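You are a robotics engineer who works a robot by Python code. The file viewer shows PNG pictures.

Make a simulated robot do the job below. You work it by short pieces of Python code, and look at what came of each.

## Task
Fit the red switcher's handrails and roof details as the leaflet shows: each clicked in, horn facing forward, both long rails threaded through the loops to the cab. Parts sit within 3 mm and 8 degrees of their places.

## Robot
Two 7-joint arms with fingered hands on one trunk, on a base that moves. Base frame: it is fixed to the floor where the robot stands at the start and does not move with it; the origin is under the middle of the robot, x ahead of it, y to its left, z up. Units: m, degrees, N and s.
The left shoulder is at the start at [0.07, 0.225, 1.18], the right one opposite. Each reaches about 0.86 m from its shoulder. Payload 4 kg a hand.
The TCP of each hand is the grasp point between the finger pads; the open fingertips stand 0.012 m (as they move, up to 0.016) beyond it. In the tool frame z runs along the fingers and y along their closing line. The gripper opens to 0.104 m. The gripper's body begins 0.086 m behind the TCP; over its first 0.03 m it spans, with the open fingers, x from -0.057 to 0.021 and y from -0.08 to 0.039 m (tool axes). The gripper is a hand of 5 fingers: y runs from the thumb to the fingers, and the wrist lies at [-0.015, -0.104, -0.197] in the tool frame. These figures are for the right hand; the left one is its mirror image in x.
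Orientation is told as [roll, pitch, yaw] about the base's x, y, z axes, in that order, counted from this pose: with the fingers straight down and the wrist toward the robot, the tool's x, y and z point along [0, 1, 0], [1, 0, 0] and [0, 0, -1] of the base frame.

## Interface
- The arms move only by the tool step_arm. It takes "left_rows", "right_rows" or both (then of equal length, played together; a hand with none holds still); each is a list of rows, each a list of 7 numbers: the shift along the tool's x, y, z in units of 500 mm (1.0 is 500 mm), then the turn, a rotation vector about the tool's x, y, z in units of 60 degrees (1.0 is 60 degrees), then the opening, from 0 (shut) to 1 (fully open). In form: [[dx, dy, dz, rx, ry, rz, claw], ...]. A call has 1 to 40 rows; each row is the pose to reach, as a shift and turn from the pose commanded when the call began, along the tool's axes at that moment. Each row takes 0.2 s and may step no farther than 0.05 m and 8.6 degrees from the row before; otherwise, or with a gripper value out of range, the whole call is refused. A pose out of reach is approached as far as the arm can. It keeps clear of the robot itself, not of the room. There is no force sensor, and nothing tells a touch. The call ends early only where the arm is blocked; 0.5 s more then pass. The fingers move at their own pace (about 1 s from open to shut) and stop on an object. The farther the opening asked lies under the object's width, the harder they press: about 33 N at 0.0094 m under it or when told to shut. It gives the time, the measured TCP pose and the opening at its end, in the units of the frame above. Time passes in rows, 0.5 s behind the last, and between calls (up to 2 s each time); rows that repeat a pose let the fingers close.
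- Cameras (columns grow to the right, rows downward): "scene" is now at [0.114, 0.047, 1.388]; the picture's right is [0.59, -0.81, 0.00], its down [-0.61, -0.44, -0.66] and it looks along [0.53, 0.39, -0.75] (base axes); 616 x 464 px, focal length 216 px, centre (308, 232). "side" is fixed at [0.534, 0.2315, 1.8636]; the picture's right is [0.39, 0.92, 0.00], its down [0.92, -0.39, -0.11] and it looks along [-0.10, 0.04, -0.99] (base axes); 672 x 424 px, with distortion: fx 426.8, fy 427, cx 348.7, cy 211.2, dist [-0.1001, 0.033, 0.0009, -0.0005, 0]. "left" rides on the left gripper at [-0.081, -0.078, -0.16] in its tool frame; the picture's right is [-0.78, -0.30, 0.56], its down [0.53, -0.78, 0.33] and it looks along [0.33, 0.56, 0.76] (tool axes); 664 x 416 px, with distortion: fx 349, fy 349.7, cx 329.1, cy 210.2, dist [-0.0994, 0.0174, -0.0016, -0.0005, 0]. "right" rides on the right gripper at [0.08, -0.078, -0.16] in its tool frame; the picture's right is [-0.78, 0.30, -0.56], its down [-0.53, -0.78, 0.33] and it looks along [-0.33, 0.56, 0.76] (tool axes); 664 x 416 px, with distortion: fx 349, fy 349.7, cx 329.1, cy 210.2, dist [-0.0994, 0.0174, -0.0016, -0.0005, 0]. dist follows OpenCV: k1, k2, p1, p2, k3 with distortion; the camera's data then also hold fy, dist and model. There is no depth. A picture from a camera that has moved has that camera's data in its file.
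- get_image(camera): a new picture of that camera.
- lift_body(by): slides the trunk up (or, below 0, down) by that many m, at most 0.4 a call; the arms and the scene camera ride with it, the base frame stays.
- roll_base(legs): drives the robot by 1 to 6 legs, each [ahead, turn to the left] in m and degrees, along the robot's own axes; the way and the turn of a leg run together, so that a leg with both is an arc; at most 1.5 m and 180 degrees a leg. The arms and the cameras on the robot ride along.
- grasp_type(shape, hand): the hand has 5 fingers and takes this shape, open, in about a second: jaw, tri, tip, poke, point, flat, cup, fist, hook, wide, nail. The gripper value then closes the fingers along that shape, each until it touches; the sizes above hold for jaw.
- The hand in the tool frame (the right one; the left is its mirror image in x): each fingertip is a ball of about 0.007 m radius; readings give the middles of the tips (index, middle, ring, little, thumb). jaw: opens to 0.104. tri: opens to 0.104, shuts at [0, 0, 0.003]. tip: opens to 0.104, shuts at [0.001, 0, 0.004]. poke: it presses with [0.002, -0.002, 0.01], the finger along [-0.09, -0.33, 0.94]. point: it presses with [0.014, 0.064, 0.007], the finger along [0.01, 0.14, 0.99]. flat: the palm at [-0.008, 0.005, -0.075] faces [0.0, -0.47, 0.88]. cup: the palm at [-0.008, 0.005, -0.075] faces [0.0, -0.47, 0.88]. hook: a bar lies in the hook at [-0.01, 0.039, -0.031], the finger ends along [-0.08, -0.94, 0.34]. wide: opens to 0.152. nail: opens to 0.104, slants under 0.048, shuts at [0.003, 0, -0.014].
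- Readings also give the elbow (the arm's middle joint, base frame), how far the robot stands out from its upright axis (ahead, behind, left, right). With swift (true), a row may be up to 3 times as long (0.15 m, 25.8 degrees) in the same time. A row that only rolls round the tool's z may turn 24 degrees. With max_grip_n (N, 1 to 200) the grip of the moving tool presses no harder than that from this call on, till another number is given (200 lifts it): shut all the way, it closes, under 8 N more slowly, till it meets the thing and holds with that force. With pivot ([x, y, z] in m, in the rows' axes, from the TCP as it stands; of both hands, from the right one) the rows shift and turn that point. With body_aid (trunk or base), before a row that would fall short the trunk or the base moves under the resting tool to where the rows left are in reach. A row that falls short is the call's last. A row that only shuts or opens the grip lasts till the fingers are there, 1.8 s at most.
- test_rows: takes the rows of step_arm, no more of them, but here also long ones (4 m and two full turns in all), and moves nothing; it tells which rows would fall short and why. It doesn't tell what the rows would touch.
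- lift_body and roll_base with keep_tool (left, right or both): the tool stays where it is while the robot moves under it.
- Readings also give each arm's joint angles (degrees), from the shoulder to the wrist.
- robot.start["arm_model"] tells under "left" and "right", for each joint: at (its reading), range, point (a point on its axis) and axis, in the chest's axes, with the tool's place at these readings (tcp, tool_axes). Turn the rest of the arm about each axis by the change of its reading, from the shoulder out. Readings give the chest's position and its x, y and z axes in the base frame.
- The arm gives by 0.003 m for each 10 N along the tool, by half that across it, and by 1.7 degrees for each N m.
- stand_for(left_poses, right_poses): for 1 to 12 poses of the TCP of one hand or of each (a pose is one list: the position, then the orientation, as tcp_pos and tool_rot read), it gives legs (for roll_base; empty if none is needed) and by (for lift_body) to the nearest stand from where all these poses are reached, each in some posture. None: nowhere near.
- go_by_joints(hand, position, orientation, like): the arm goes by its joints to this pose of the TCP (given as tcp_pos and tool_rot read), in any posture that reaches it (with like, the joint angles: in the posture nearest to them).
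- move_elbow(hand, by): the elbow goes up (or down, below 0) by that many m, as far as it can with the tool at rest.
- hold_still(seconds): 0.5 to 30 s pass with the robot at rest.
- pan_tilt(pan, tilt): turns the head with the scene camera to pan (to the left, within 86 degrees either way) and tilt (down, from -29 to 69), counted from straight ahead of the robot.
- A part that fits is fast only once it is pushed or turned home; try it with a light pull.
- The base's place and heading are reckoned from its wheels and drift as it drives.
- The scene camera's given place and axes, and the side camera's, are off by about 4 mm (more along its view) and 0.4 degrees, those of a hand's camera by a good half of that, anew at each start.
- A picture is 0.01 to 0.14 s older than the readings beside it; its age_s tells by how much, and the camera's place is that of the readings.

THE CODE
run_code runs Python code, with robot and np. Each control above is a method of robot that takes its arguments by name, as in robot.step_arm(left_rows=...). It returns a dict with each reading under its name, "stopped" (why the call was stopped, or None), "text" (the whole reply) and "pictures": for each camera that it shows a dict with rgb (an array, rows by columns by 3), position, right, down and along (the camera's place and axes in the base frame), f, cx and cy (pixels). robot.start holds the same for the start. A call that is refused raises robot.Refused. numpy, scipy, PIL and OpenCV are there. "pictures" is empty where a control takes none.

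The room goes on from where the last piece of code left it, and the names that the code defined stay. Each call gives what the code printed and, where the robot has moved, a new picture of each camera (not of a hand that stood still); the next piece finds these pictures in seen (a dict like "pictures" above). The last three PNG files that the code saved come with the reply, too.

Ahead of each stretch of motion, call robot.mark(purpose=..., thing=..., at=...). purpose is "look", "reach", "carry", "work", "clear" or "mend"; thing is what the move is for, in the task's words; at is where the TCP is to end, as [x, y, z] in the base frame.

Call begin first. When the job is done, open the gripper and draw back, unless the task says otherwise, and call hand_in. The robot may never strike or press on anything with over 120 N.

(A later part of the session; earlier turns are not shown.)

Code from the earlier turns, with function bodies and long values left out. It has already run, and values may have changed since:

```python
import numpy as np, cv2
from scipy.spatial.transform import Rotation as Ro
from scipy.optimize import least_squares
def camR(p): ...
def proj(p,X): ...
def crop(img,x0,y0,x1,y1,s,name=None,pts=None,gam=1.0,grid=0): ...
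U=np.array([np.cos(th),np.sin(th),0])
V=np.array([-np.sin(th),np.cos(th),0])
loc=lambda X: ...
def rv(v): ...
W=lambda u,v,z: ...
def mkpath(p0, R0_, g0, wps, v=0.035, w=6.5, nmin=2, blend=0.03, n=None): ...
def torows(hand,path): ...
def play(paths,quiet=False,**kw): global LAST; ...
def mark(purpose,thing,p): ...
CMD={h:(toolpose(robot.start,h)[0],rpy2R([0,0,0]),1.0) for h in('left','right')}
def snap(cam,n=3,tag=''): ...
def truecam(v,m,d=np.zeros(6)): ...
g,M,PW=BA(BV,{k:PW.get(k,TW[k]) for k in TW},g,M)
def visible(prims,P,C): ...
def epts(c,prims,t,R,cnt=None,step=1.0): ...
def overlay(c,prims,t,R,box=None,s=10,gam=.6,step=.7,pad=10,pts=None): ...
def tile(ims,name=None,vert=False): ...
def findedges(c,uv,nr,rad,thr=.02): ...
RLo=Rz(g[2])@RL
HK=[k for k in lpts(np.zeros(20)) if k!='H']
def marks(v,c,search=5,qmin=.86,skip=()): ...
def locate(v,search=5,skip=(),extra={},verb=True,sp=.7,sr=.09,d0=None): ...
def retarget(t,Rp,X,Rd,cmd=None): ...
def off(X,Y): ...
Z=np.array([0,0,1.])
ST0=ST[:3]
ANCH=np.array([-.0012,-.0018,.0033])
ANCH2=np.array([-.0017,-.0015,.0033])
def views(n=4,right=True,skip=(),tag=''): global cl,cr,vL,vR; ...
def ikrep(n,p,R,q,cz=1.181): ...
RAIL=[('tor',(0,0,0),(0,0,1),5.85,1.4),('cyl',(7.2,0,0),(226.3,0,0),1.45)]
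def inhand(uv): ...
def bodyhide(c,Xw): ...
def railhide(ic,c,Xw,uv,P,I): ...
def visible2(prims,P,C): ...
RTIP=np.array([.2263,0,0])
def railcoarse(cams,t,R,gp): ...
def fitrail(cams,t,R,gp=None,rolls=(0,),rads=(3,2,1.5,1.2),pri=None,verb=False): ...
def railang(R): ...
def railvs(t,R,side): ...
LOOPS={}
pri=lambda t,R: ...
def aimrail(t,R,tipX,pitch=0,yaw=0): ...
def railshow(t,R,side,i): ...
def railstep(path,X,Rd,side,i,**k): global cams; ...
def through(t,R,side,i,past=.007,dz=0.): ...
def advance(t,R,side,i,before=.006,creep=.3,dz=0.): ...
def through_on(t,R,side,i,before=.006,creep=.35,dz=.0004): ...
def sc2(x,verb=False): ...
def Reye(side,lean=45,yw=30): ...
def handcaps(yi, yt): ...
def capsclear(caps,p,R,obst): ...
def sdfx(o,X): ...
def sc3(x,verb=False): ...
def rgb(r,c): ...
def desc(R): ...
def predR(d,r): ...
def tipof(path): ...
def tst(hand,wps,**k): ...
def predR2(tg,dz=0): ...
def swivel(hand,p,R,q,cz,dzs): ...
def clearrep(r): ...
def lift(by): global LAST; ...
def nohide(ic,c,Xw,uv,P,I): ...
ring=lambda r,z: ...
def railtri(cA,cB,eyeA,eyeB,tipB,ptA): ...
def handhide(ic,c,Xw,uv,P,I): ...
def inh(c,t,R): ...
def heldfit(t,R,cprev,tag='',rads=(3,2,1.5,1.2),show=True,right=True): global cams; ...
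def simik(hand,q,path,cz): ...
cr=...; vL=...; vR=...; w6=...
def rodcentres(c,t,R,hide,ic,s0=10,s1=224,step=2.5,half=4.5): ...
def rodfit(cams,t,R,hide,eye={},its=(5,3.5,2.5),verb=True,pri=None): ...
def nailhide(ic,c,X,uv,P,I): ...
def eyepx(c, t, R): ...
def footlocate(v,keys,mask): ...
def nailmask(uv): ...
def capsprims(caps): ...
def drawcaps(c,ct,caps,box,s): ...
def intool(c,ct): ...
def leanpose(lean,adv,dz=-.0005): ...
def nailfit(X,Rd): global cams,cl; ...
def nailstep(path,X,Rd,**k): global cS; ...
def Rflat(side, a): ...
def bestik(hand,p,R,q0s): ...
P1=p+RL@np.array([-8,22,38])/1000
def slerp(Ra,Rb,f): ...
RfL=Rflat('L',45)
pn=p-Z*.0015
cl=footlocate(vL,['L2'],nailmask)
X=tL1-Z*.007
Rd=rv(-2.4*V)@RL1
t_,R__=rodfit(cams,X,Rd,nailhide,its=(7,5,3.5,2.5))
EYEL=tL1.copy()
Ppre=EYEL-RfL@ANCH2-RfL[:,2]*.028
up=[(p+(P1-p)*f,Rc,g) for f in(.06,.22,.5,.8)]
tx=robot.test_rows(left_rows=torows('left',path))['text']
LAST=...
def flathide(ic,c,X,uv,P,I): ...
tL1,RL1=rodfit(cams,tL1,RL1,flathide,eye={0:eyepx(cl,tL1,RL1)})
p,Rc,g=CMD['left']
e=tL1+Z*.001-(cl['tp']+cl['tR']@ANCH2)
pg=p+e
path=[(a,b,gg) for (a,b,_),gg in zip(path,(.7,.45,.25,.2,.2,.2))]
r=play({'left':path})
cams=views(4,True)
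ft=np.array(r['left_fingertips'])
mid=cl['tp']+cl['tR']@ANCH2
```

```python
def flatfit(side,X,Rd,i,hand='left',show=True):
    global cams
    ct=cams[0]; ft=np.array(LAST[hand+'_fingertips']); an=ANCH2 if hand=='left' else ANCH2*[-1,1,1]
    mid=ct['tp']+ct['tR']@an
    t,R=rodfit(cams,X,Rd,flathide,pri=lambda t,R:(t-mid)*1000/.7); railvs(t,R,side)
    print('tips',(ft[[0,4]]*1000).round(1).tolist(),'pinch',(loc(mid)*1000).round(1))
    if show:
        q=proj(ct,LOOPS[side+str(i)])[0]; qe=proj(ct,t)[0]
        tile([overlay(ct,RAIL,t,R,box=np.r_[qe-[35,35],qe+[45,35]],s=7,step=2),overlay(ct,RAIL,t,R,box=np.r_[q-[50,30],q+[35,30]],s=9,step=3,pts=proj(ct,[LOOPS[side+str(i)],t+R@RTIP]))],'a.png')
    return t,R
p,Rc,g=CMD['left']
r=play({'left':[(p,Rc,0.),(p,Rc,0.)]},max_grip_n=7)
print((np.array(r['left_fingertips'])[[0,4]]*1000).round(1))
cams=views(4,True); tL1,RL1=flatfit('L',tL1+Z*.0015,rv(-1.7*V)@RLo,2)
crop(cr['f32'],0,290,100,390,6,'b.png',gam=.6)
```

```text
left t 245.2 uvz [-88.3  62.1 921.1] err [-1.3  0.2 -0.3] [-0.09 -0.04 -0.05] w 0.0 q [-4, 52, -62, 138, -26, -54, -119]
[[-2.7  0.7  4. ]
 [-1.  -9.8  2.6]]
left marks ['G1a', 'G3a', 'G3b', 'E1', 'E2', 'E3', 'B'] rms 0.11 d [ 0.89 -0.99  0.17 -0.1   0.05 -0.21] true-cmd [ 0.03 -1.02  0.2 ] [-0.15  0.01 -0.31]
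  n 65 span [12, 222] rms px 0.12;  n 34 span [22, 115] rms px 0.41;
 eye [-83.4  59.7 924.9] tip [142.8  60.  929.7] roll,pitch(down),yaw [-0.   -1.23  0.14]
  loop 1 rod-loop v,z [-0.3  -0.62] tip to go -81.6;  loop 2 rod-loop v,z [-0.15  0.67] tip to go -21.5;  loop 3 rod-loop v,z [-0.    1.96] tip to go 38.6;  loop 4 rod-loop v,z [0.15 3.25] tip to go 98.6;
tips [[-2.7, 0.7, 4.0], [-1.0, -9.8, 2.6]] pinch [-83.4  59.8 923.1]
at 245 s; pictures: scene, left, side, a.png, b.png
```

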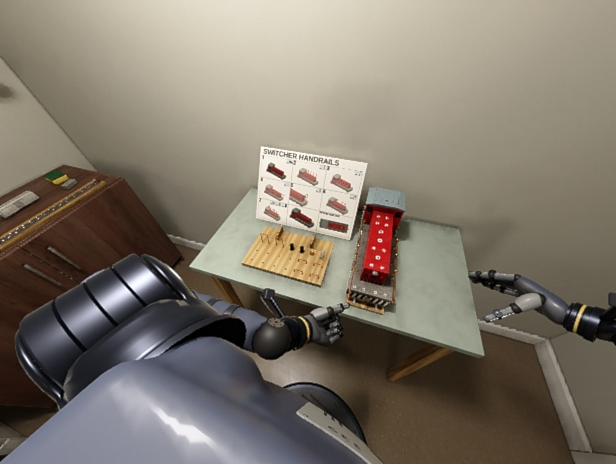

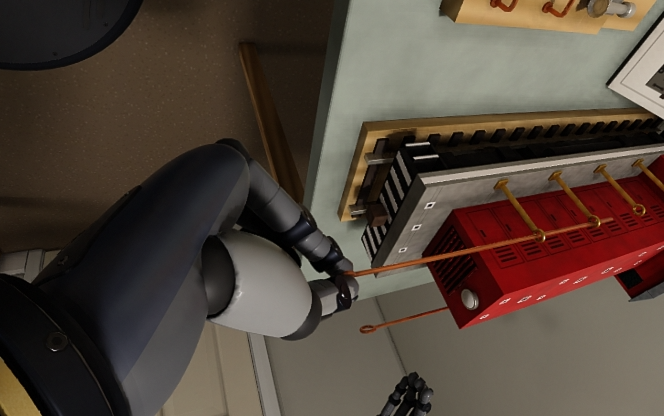

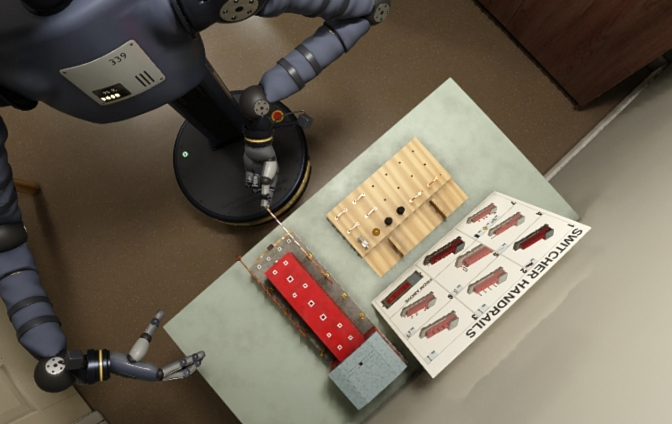

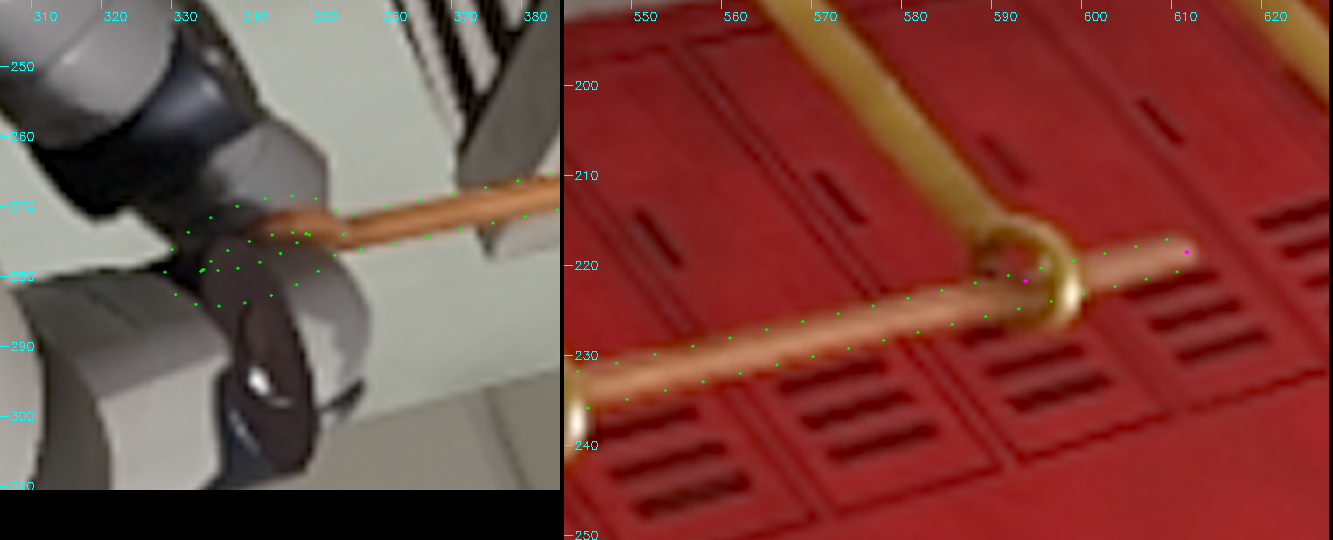

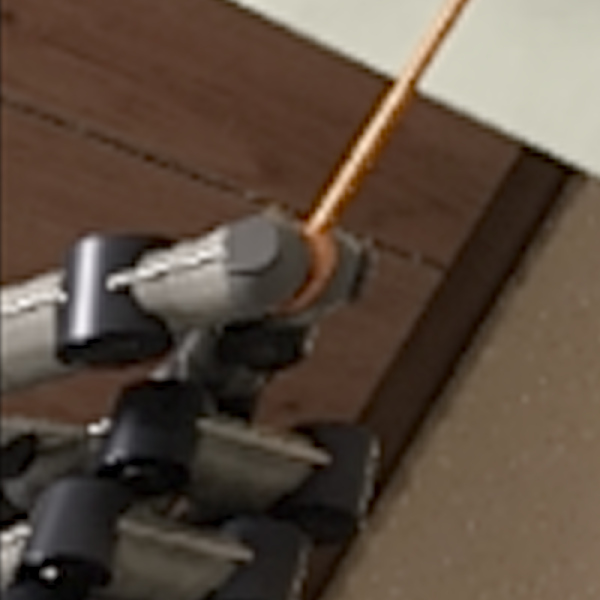

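```python
ANE={'left':np.array([-.0018,-.004,.0033])}
def flatfit(side,X,Rd,i,hand='left',show=True):
    global cams
    ct=cams[0]; ft=np.array(LAST[hand+'_fingertips']); mid=ct['tp']+ct['tR']@ANE[hand]
    t,R=rodfit(cams,X,Rd,flathide,pri=lambda t,R:(t-mid)*1000/.7); railvs(t,R,side)
    print('tips',(ft[[0,4]]*1000).round(1).tolist(),'pinch',(loc(mid)*1000).round(1),'eye in tool',(ct['tR'].T@(t-ct['tp'])*1000).round(1))
    if show:
        q=proj(ct,LOOPS[side+str(i)])[0]; qe=proj(ct,t)[0]
        tile([overlay(ct,RAIL,t,R,box=np.r_[qe-[35,35],qe+[45,35]],s=7,step=2),overlay(ct,RAIL,t,R,box=np.r_[q-[50,30],q+[35,30]],s=9,step=3,pts=proj(ct,[LOOPS[side+str(i)],t+R@RTIP]))],'a.png')
    return t,R
tL1,RL1=flatfit('L',tL1,RL1,2,show=False)
tg,X,Rd=aimrail(tL1,RL1,LOOPS['L3']-U*.006)
print((loc(tg[0])-loc(CMD['left'][0]))*1000)
mark('work','push the left long rail through the loops to the cab',tg[0]+U*.103)
p,Rc,_=CMD['left']; mid_=(p+(tg[0]-p)*[1,1,0]*.15+Z*(tg[0]-p)[2]*.9,tg[1],0.)
play({'left':mkpath(p,Rc,0.,[mid_,tg],v=.009,w=2,blend=.004)})
cams=views(4,True); tL1,RL1=flatfit('L',X,Rd,3)
```

```text
n 65 span [12, 222] rms px 0.12;  n 34 span [22, 115] rms px 0.41;
 eye [-83.4  59.7 924.9] tip [142.9  59.9 929.7] roll,pitch(down),yaw [-0.   -1.22  0.12]
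  loop 1 rod-loop v,z [-0.33 -0.63] tip to go -81.7;  loop 2 rod-loop v,z [-0.2   0.65] tip to go -21.6;  loop 3 rod-loop v,z [-0.08  1.92] tip to go 38.5;  loop 4 rod-loop v,z [0.05 3.2 ] tip to go 98.5;
tips [[-2.7, 0.7, 4.0], [-1.0, -9.8, 2.6]] pinch [-83.4  59.8 925.6] eye in tool [-1.7 -3.3  3.4]
[32.34327861  0.59125201  3.78241283]
left t 246.9 uvz [-55.2  63.1 924.2] err [-0.6  0.6 -0.9] [ 0.11 -0.12  0.07] w 0.0 q [2, 54, -60, 136, -17, -53, -120]
left marks ['G1a', 'G4a', 'E1', 'E2', 'E3', 'B'] rms 0.10 d [ 0.23 -1.28  0.8  -0.13  0.08 -0.25] true-cmd [ 0.24 -0.94 -0.08] [ 0.04 -0.   -0.17]
  n 71 span [12, 222] rms px 0.12;  n 21 span [22, 82] rms px 0.17;
 eye [-50.7  61.  926.3] tip [175.6  56.4 929.1] roll,pitch(down),yaw [ 0.01 -0.71 -1.1 ]
  loop 1 rod-loop v,z [-1.48 -0.91] tip to go -114.3;  loop 2 rod-loop v,z [-2.63 -0.16] tip to go -54.3;  loop 3 rod-loop v,z [-3.79  0.58] tip to go 5.8;  loop 4 rod-loop v,z [-4.95  1.33] tip to go 65.9;
tips [[-2.0, 3.8, 3.1], [0.4, -7.0, 2.7]] pinch [-50.7  60.5 929. ] eye in tool [-2.2 -1.3  3. ]
at 247 s; pictures: scene, left, side, a.png
```

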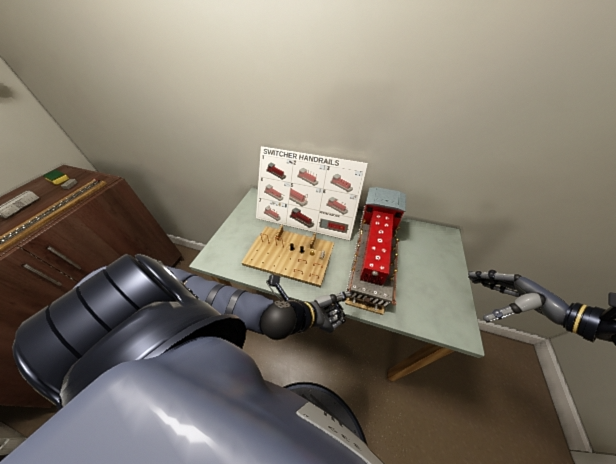

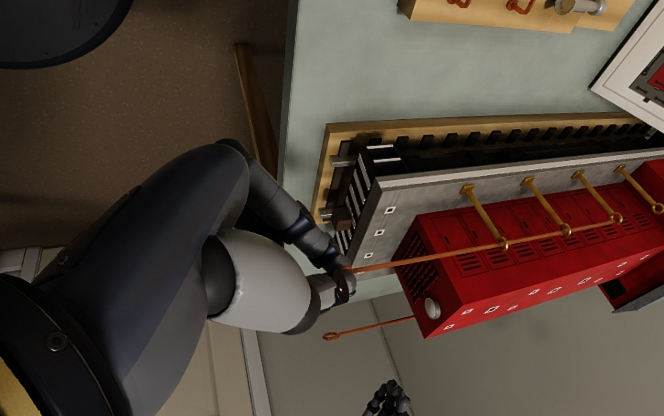

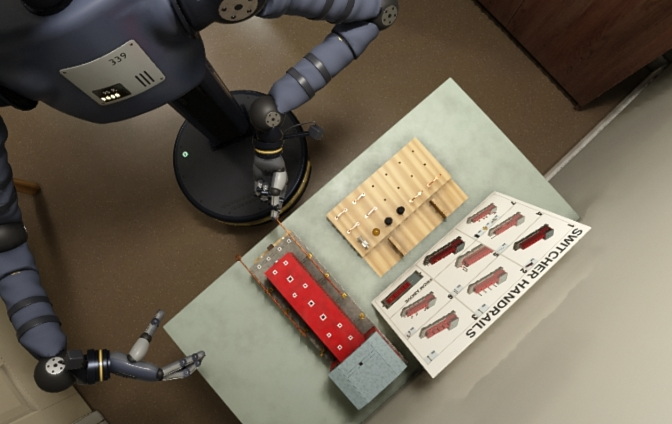

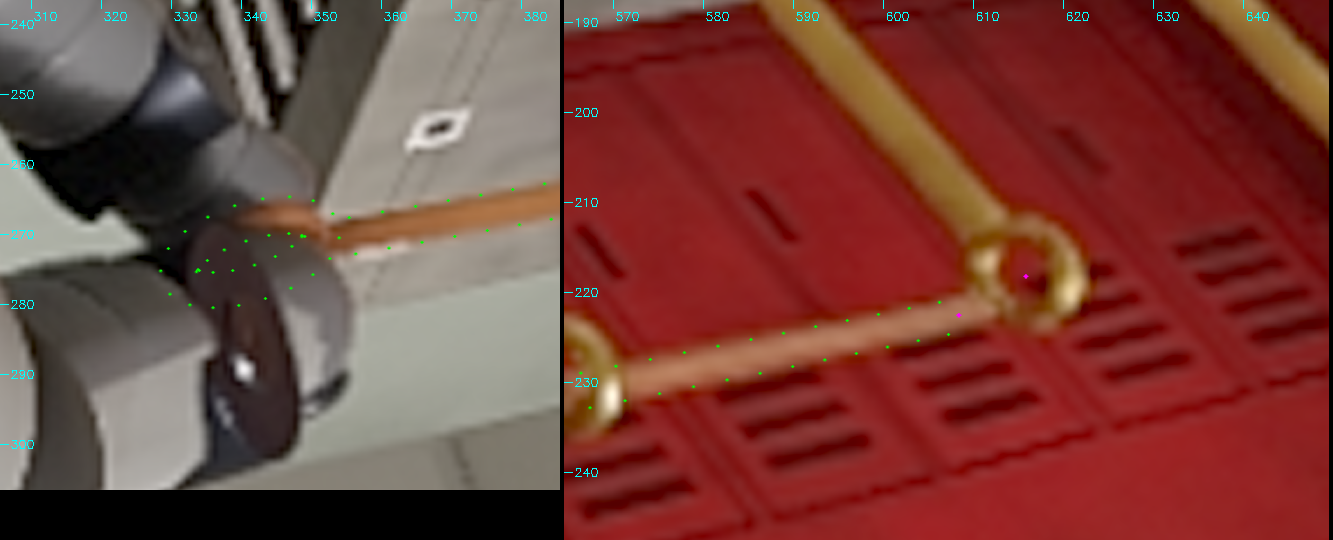

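```python
src3='''
def stanlocate(v,side,rads=(2.5,2,1.5,1.2),sp=.7,sr=.12,mask=None,verb=True,keys=('E1','E2','E3','E4')):
    h=v['cam']; d=np.zeros(6); c=truecam(v,M[h],d); ob={k:o for k,o in marks(v,c,3,skip=[k for k in HK if k not in keys]).items() if mask is None or not mask(o[0][None])[0]}
    for rad in rads:
        c=truecam(v,M[h],d)
        if 'lg' in v: c['lg']=v['lg']
        XX=[];NN=[];QQ=[];WW=[]
        for i in(1,2,3,4):
            t=PW[side+str(i)]+Z*.00235; P,T,I,used,C=epts(c,ST0,t,RLo,step=.8); Xw=t+P@RLo.T/1000; uv=proj(c,Xw)
            vis=visible(ST0,P,C)&~bodyhide(c,Xw)&(((Xw-c['position'])@camR(c)[2])>.05)
            if mask is not None: vis&=~mask(uv)
            tg=proj(c,Xw+T@RLo.T*1e-4)-uv; tg/=np.linalg.norm(tg,axis=1)[:,None]; nr=np.c_[-tg[:,1],tg[:,0]]
            of,w=findedges(c,uv,nr,rad); k=w*vis>0; XX.append(Xw[k]);NN.append(nr[k]);QQ.append(uv[k]+nr[k]*of[k,None]);WW.append(w[k])
        v['lg']=c['lg']; XX,NN,QQ,WW=[np.concatenate(a) for a in(XX,NN,QQ,WW)]
        def f(d):
            c=truecam(v,M[h],d); r=((proj(c,XX)-QQ)*NN).sum(1)*np.sqrt(WW)/.5
            return np.r_[np.sign(r)*np.sqrt(2*np.log1p(r*r/2))*.5,d/np.array([sp]*3+[sr]*3),((proj(c,[PW[k] for k in ob])-np.array([o[0] for o in ob.values()])).ravel()/.25 if ob else [])]
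        s=least_squares(f,d,max_nfev=10); d=s.x
    v['d']=d; v['c']=c=truecam(v,M[h],d)
    if verb: print('stanchion edges',len(XX),list(ob),'d',d.round(2),'true-cmd',off(c['tp'],v['cmd'][h][0]))
    return c
'''
open('lib19.py','w').write(src3); exec(src3)
cl=stanlocate(vL,'L',mask=inhand); cS=truecam(snap('side',6),M['side'])
def flathide(ic,c,X,uv,P,I):
    ct=cams[0]; Xt=(X-ct['tp'])@ct['tR']*1000
    m=bodyhide(c,X)
    for k in LOOPS: m|=np.linalg.norm(X-LOOPS[k],axis=1)<(.008 if ic<2 else .013)
    return m|(np.linalg.norm(Xt,axis=1)<(16 if ic==0 else 26))
def flatfit(side,X,Rd,i,hand='left',show=True):
    ct=cams[0]; ft=np.array(LAST[hand+'_fingertips']); mid=ct['tp']+ct['tR']@((ft[0]+ft[4])/2)
    def pri(t,R):
        r=[(t-mid)*1000/1.]
        for j in(1,2,3,4):
            C=LOOPS[side+str(j)]; s=((C-t)@RLo[:,0])/(R[:,0]@RLo[:,0])
            r.append([max(0,np.linalg.norm(t+s*R[:,0]-C)*1000-1.2)/.1 if s<.222 else 0])
        return np.concatenate(r)
    t,R=rodfit(cams,X,Rd,flathide,pri=pri); railvs(t,R,side)
    print('tips',(ft[[0,4]]*1000).round(1).tolist(),'eye in tool',(ct['tR'].T@(t-ct['tp'])*1000).round(1))
    if show:
        C=LOOPS[side+str(i)]; q=proj(ct,C)[0]; qe=proj(ct,t)[0]; q2=proj(cams[-1],C)[0]
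        tile([overlay(ct,RAIL,t,R,box=np.r_[qe-[35,35],qe+[45,35]],s=6,step=2),overlay(ct,RAIL,t,R,box=np.r_[q-[65,30],q+[35,30]],s=8,step=3,pts=proj(ct,[LOOPS[side+str(j)] for j in(1,2,3,4)]+[t+R@RTIP])),overlay(cams[-1],RAIL,t,R,box=np.r_[q2-[30,30],q2+[15,15]],s=11,step=6)],'a.png')
    return t,R
cams=[cl,cr,cS]; tL1,RL1=flatfit('L',tL1,RL1,3)
```

```text
stanchion edges 401 ['E1', 'E2', 'E3'] d [-1.08 -1.31  1.45  0.03 -0.06  0.29] true-cmd [-1.01 -0.55  0.56]
  n 70 span [15, 222] rms px 0.09;  n 21 span [25, 85] rms px 0.41;  n 19 span [28, 220] rms px 0.17;
 eye [-53.   60.  926.2] tip [173.2  59.1 930.6] roll,pitch(down),yaw [-0.01 -1.1  -0.15]
  loop 1 rod-loop v,z [-0.62 -0.17] tip to go -112.0;  loop 2 rod-loop v,z [-0.78  0.98] tip to go -51.9;  loop 3 rod-loop v,z [-0.94  2.13] tip to go 8.1;  loop 4 rod-loop v,z [-1.1   3.28] tip to go 68.2;
tips [[-2.0, 3.8, 3.1], [0.4, -7.0, 2.7]] eye in tool [-0.5 -0.6  3.2]
at 247 s; pictures: a.png
```

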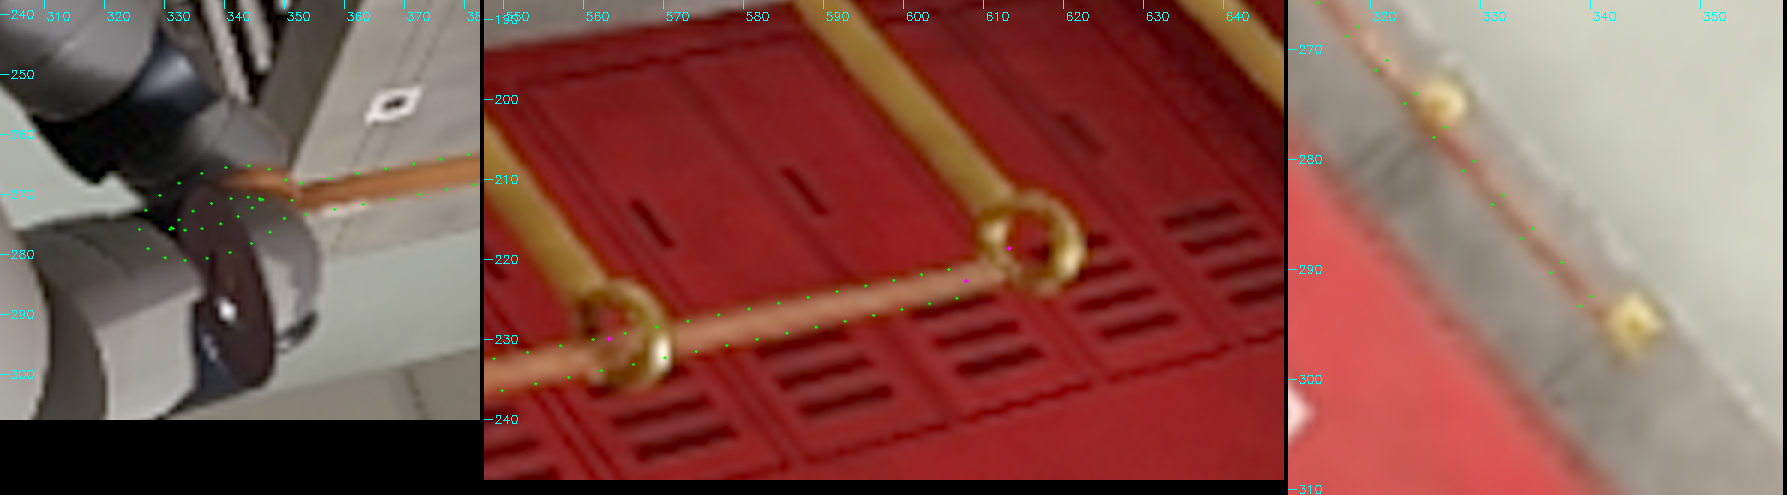

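```python
tL1=tL1+U*.0023
tg,X,Rd=aimrail(tL1,RL1,LOOPS['L3']-U*.005,pitch=.45)
print((loc(tg[0])-loc(CMD['left'][0]))*1000)
play({'left':mkpath(*CMD['left'],[tg],n=3)})
def flatviews(hand='left'):
    global cams,cl,cr,cS,vL,vR
    vL=snap('left',4); vR=snap('right',5); cS=truecam(snap('side',5),M['side'])
    if hand=='left':
        cl=locate(vL,skip=[k for k in HK if k[0]!='E'],search=3); cr=locate(vR,verb=False,d0=w6['d']); cams=[cl,cr,cS]
    else:
        cr=locate(vR,skip=[k for k in HK if k[0]!='E'],search=3); cl=locate(vL,verb=False,d0=wL['d']); cams=[cr,cl,cS]
flatviews(); tL1,RL1=flatfit('L',X,Rd,3)
```

```text
[0.75432564 0.28864981 4.23438525]
left t 247.6 uvz [-54.1  61.7 928.3] err [-0.2 -1.1 -1.1] [ 0.19  0.13 -0.29] w 0.0 q [3, 54, -60, 137, -13, -54, -121]
left marks ['E1', 'E2', 'E3'] rms 0.07 d [-0.33 -0.05  0.57 -0.02 -0.01 -0.04] true-cmd [-0.21 -0.55  0.06] [ 0.11  0.13 -0.22]
  n 69 span [15, 222] rms px 0.09;  n 21 span [25, 82] rms px 0.25;  n 22 span [25, 218] rms px 0.14;
 eye [-51.4  60.5 930. ] tip [174.9  58.8 928.6] roll,pitch(down),yaw [-0.01  0.34 -0.36]
  loop 1 rod-loop v,z [-0.52  0.73] tip to go -113.6;  loop 2 rod-loop v,z [-0.9   0.37] tip to go -53.6;  loop 3 rod-loop v,z [-1.27  0.01] tip to go 6.5;  loop 4 rod-loop v,z [-1.64 -0.34] tip to go 66.5;
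tips [[-2.0, 3.8, 3.1], [0.4, -7.0, 2.7]] eye in tool [-0.6 -0.7  3.1]
at 248 s; pictures: scene, left, side, a.png
```

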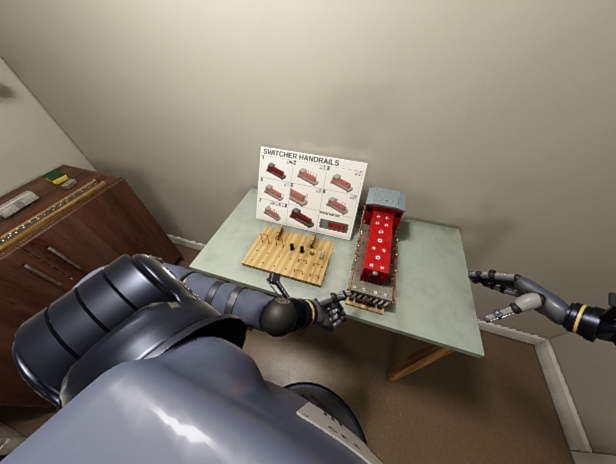

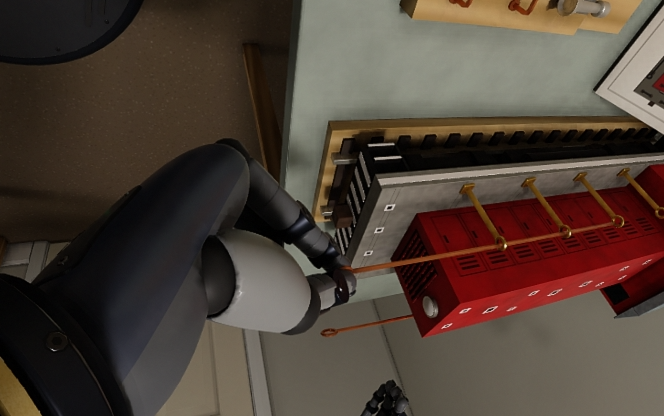

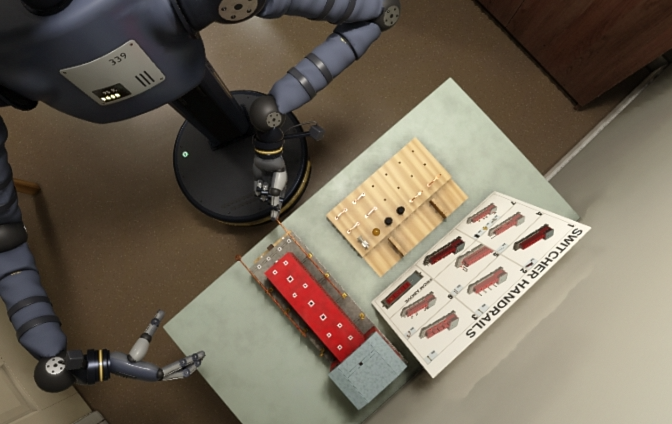

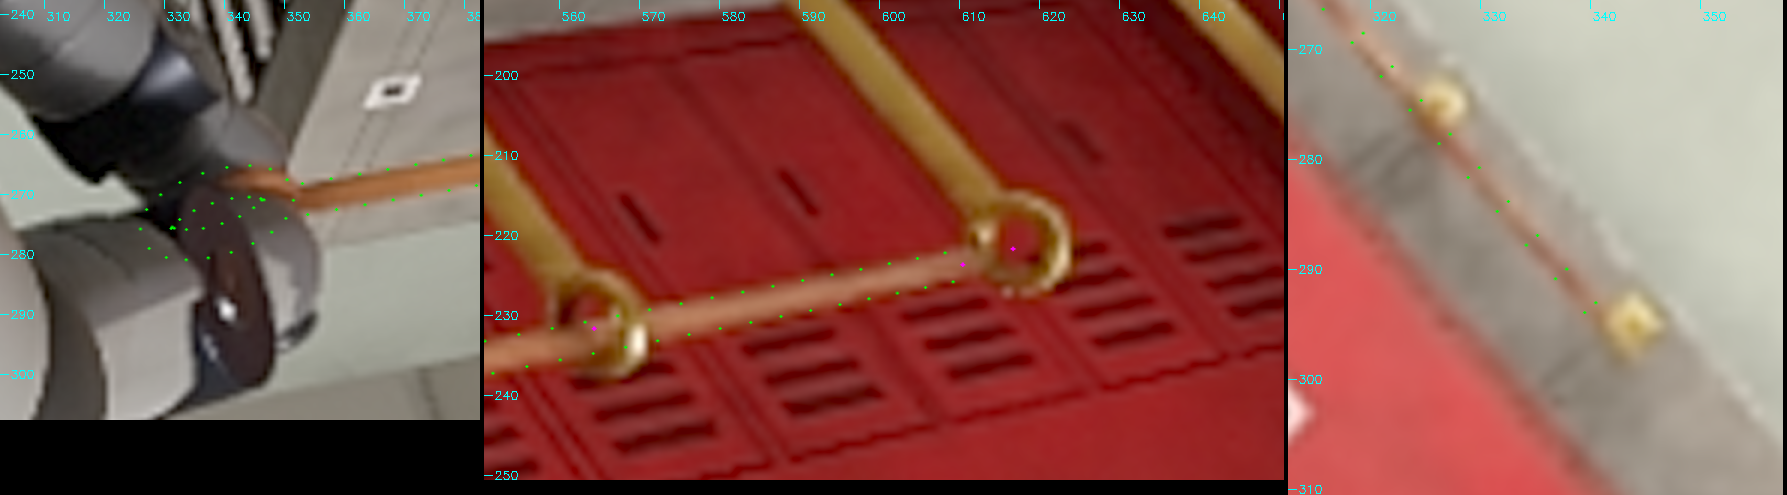

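```python
def retH(hand,t,R,X,Rd): return retarget(t,R,X,Rd,cmd=CMD[hand])
def aimH(hand,t,R,tipX,pitch=0,yaw=0):
    d=rv(pitch*V+yaw*Z)@RLo[:,0]; ax=np.cross(R[:,0],d); D=Ro.from_rotvec(ax/np.linalg.norm(ax)*np.arcsin(np.linalg.norm(ax))).as_matrix()
    Rd=D@R; X=tipX-Rd@RTIP; return retH(hand,t,R,X,Rd),X,Rd
a1,_,_=aimH('left',tL1,RL1,LOOPS['L3']-U*.005-Z*.0003,pitch=.4,yaw=.1)
a2,_,_=aimH('left',tL1,RL1,LOOPS['L3']+U*.006-Z*.0003,pitch=.4,yaw=.1)
a3,X,Rd=aimH('left',tL1,RL1,LOOPS['L4']-U*.006-Z*.0003,pitch=.3,yaw=.1)
path=[a1]+[(a1[0]+(a2[0]-a1[0])*f,a1[1],0.) for f in(.15,.4,.7,1)]+mkpath(*a2,[a3],v=.011,w=2)[1:]
play({'left':path}); flatviews(); tL1,RL1=flatfit('L',X,Rd,4)
```

```text
left t 249.9 uvz [  6.6  62.4 928.2] err [-0.   0.3 -0.7] [ 0.18  0.17 -0.14] w 0.0 q [12, 55, -58, 131, -2, -49, -124]
left marks [] rms 0.00 d [0. 0. 0. 0. 0. 0.] true-cmd [-0.18  0.23 -0.77] [ 0.21  0.19 -0.12]
  n 55 span [15, 205] rms px 0.14;  n 0 span  rms px 0.00;  n 21 span [25, 218] rms px 0.09;
 eye [  9.1  60.3 928.5] tip [235.4  58.6 927.1] roll,pitch(down),yaw [-0.01  0.35 -0.36]
  loop 1 rod-loop v,z [-0.29 -0.42] tip to go -174.1;  loop 2 rod-loop v,z [-0.66 -0.78] tip to go -114.1;  loop 3 rod-loop v,z [-1.04 -1.15] tip to go -54.0;  loop 4 rod-loop v,z [-1.41 -1.51] tip to go 6.0;
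tips [[-2.0, 3.8, 3.1], [0.4, -7.0, 2.7]] eye in tool [-0.4 -0.5  3.3]
at 250 s; pictures: scene, left, side, a.png
```

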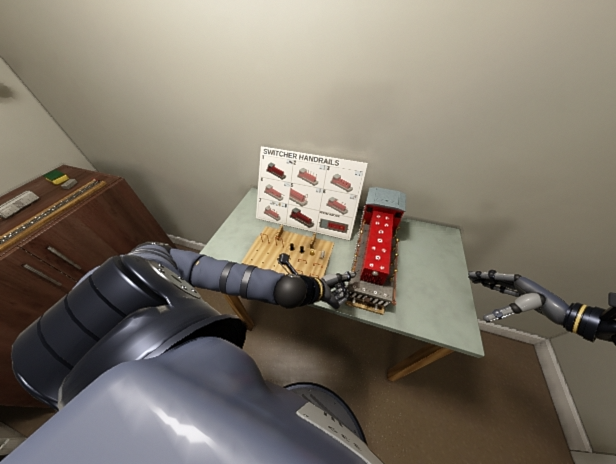

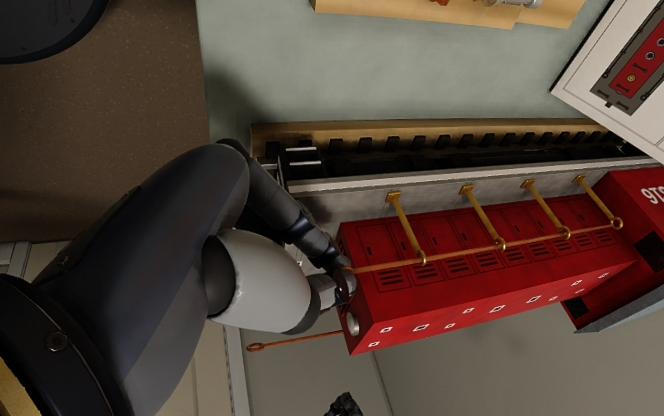

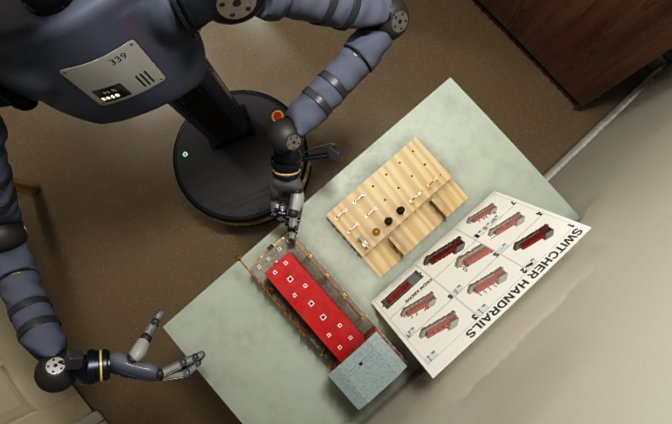

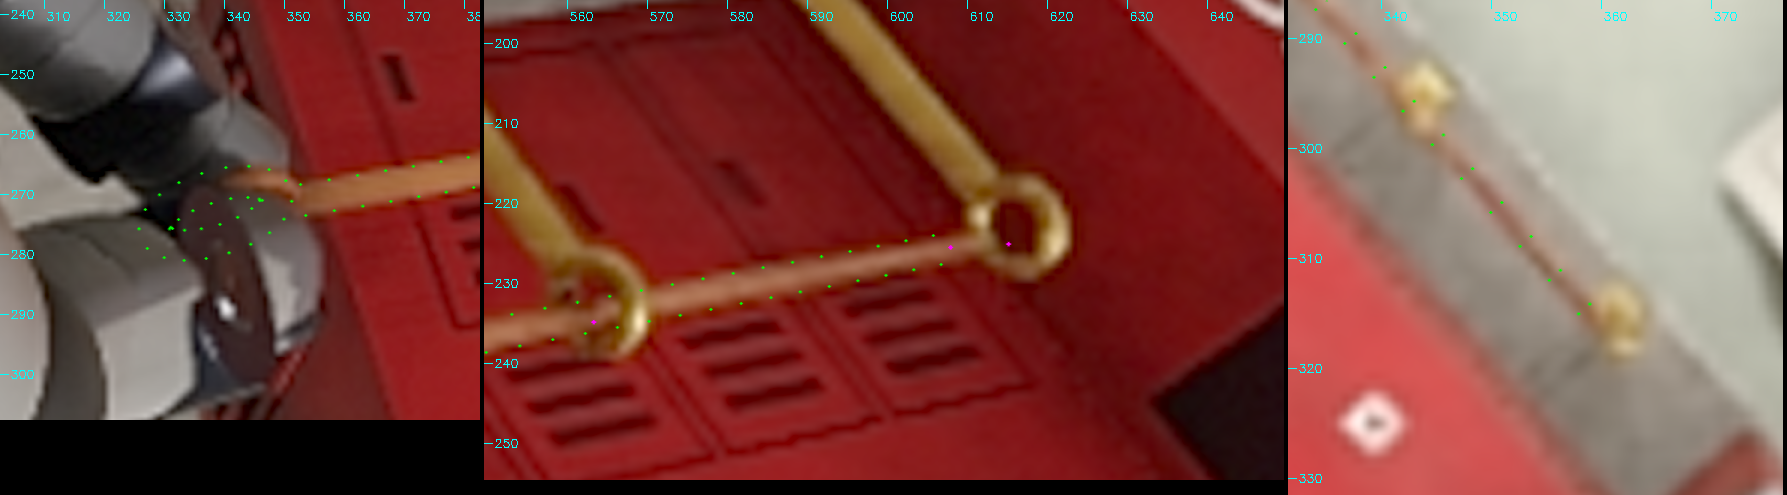

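```python
p,Rc,_=CMD['left']; E0=p+Rc@ANE['left']; R1=rv([0,0,1.2])@Rc; p1=E0-V*.0006-R1@ANE['left']
path=[(p1+U*d/1000,R1,0.) for d in(0,1.5,4,7.5,12,18,25,31,34)]
play({'left':path}); flatviews(); tL1,RL1=flatfit('L',tL1+U*.034,RLo,4)
crop(cl['f32'],300,170,664,330,4,'b.png',gam=.6,grid=20)
```

```text
left t 252.2 uvz [ 41.1  61.3 928.4] err [ 0.5 -0.2 -0.5] [ 0.2   0.18 -0.15] w 0.0 q [15, 54, -56, 127, 4, -48, -127]
left marks [] rms 0.00 d [0. 0. 0. 0. 0. 0.] true-cmd [ 0.54 -0.08  0.09] [ 0.2   0.19 -0.17]
  n 52 span [25, 222] rms px 0.16;  n 0 span  rms px 0.00;  n 7 span [38, 182] rms px 0.14;
 eye [ 44.5  60.2 929.5] tip [270.7  60.7 927.2] roll,pitch(down),yaw [0.   0.58 0.19]
  loop 1 rod-loop v,z [0.07 0.73] tip to go -209.5;  loop 2 rod-loop v,z [0.27 0.12] tip to go -149.4;  loop 3 rod-loop v,z [ 0.46 -0.49] tip to go -89.4;  loop 4 rod-loop v,z [ 0.66 -1.1 ] tip to go -29.3;
tips [[-2.0, 3.8, 3.1], [-0.9, -5.7, 3.2]] eye in tool [-1.4 -0.7  3.2]
at 252 s; pictures: scene, left, side, a.png, b.png
```

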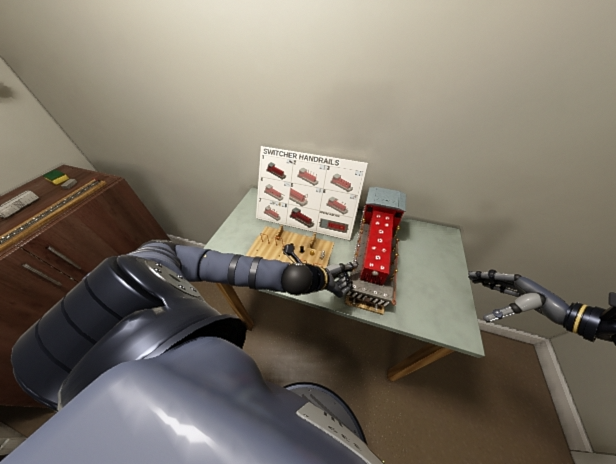

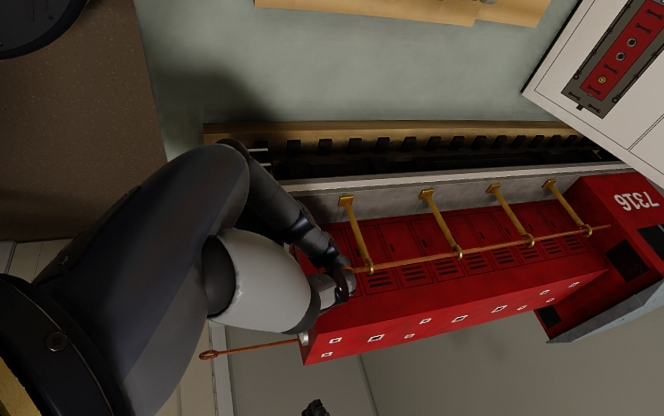

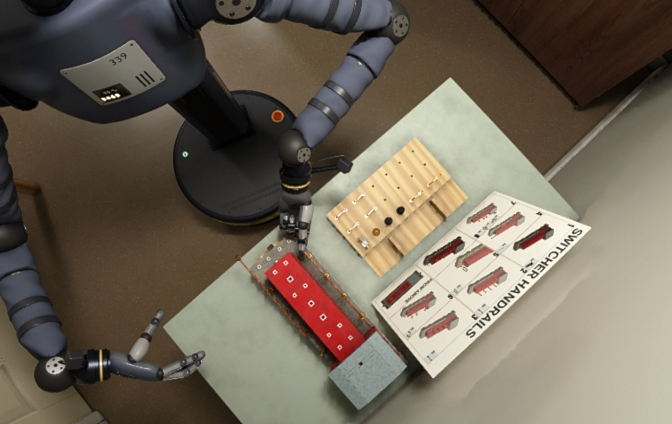

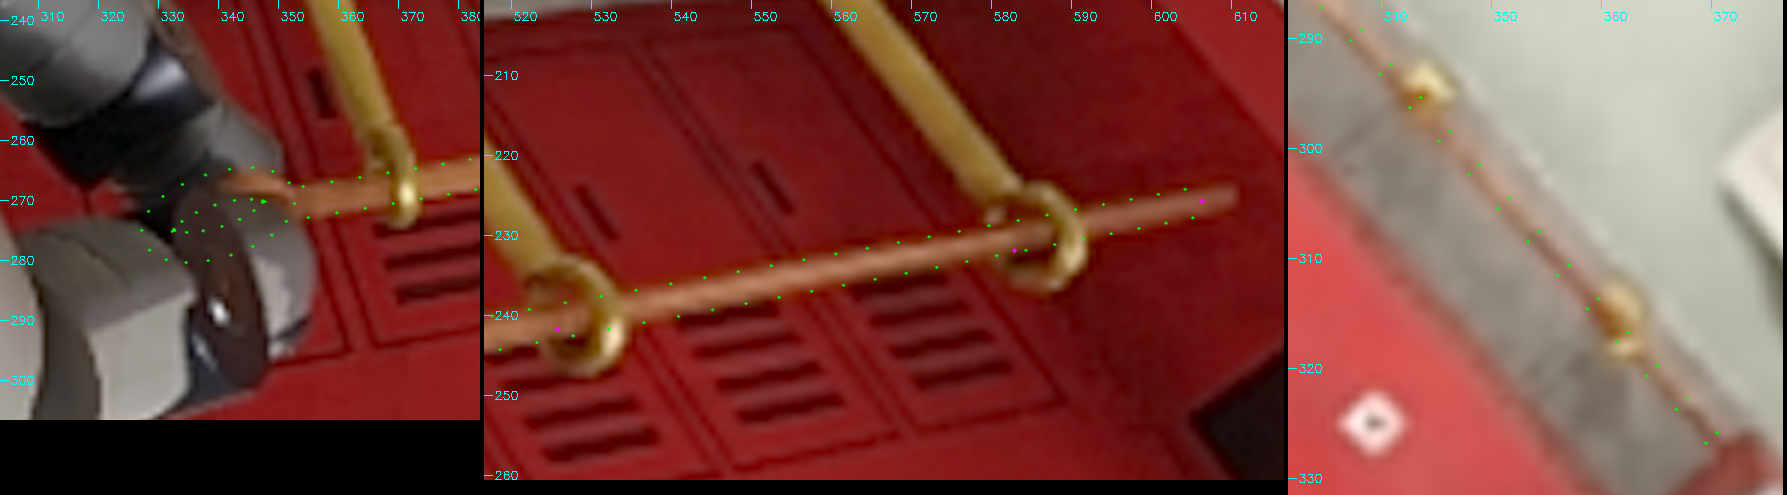

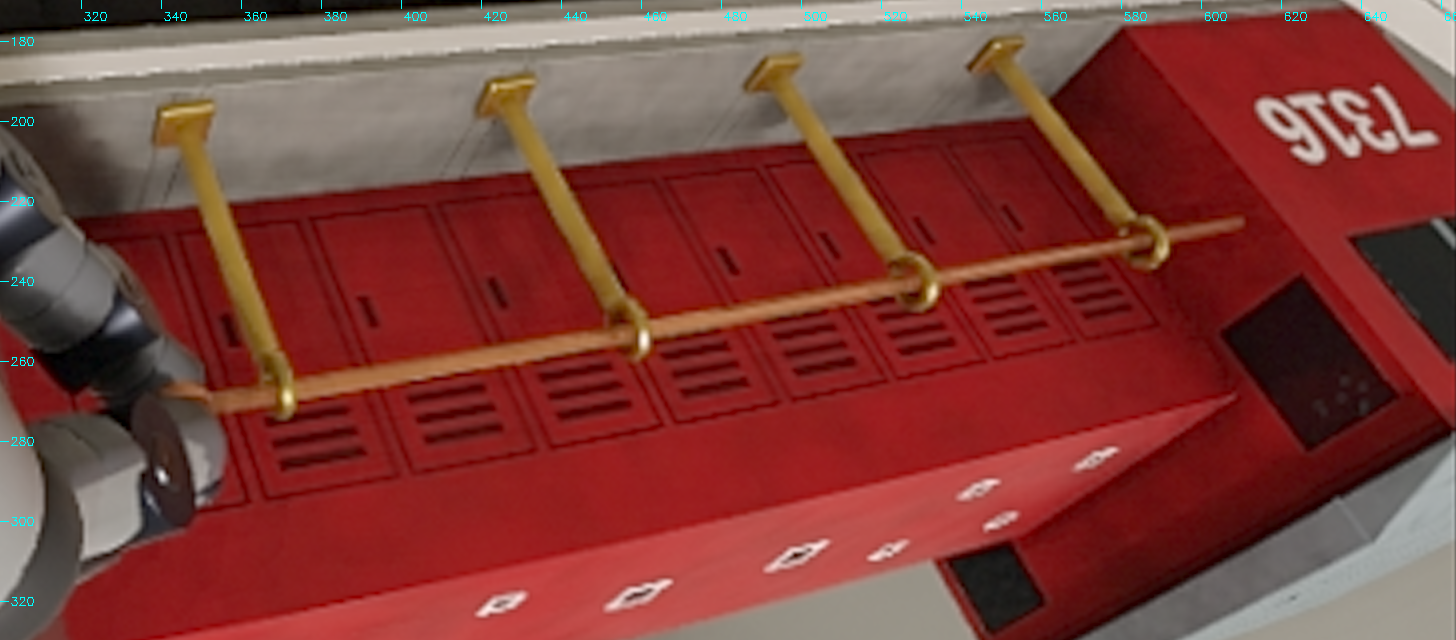

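```python
vPre=vL
p,Rc,_=CMD['left']
mark('work','press the left long rail home',p+U*.0055)
path=[(p+U*d/1000-Z*.0005,Rc,0.) for d in(1.5,3.5,5.5,7.3,8.8,9.8,9.8)]
r=play({'left':path}); print((np.array(r['left_fingertips'])[[0,4]]*1000).round(1).tolist())
vP=snap('left',5,'Lpress')
tile([crop(v['f32'],310,235,400,300,7,gam=.6,grid=10) for v in(vPre,vP)],'a.png')
tile([crop(v['f32'],555,205,630,250,9,gam=.5,grid=10) for v in(vPre,vP)],'b.png')
```

```text
left t 253.8 uvz [ 47.2  60.3 929.2] err [-3.2 -1.1  0.8] [ 0.24  0.07 -0.05] w 0.0 q [16, 54, -56, 126, 5, -47, -127]
[[-2.0, 3.8, 3.1], [-0.1, -5.8, 1.7]]
at 254 s; pictures: scene, left, side, a.png, b.png
```

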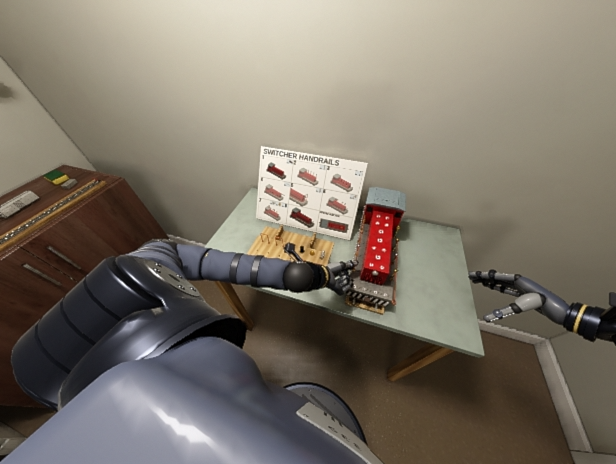

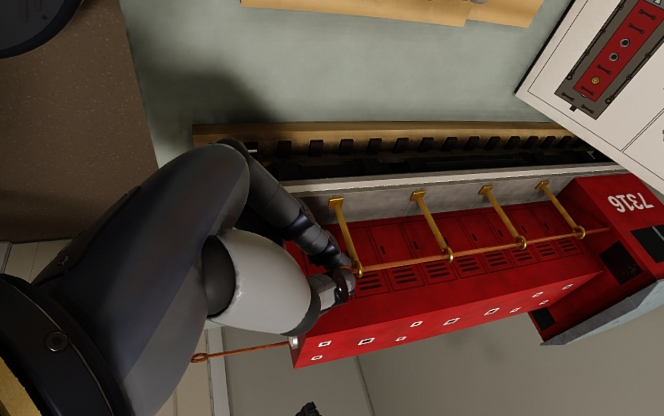

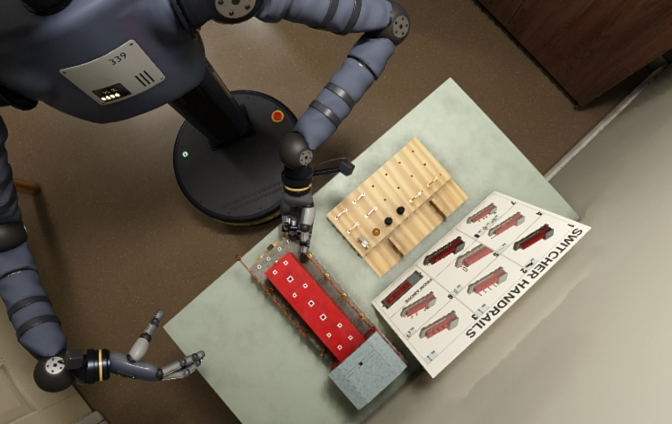

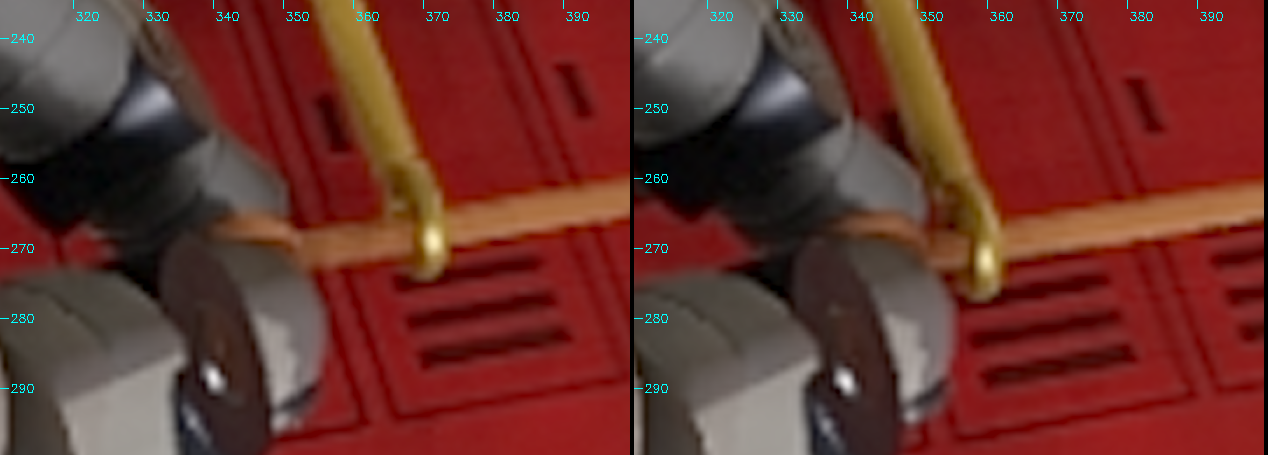

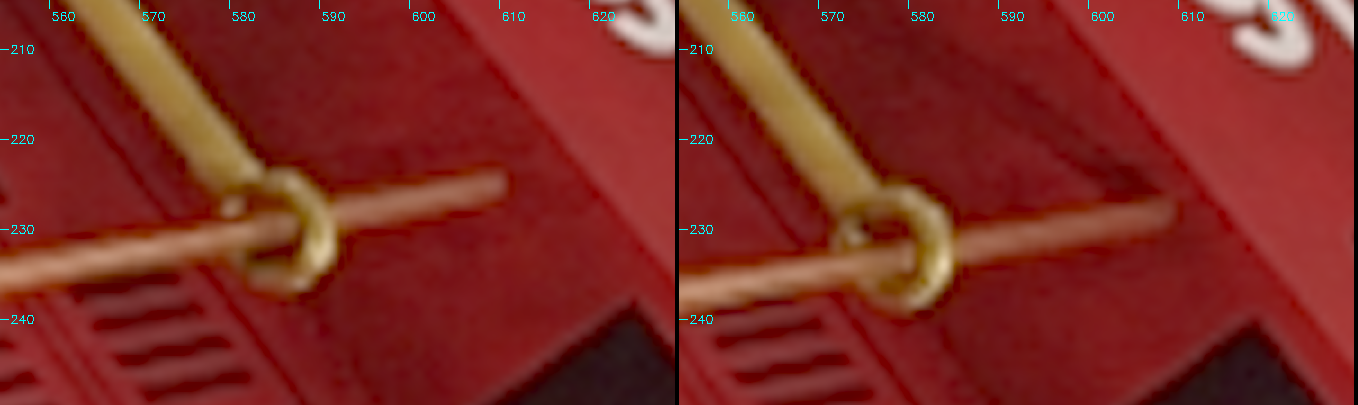

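```python
p,Rc,_=CMD['left']; SEAT=p-U*.0042
mark('work','light pull on the left long rail',SEAT-U*.0022)
r=play({'left':[(SEAT,Rc,0.),(SEAT-U*.0023,Rc,0.)]}); print((np.array(r['left_fingertips'])[[0,4]]*1000).round(1).tolist())
vQ=snap('left',5,'Lpull')
tile([crop(v['f32'],310,235,400,300,7,gam=.6,grid=10) for v in(vP,vQ)],'a.png')
tile([crop(v['f32'],555,205,630,250,9,gam=.5,grid=10) for v in(vP,vQ)],'b.png')
```

```text
left t 254.6 uvz [ 44.2  62.  927.8] err [ 0.3  0.6 -0.6] [ 0.3  -0.03  0.05] w 0.0 q [15, 54, -56, 127, 4, -48, -127]
[[-2.0, 3.8, 3.1], [-1.9, -5.6, 2.1]]
at 255 s; pictures: scene, left, side, a.png, b.png
```

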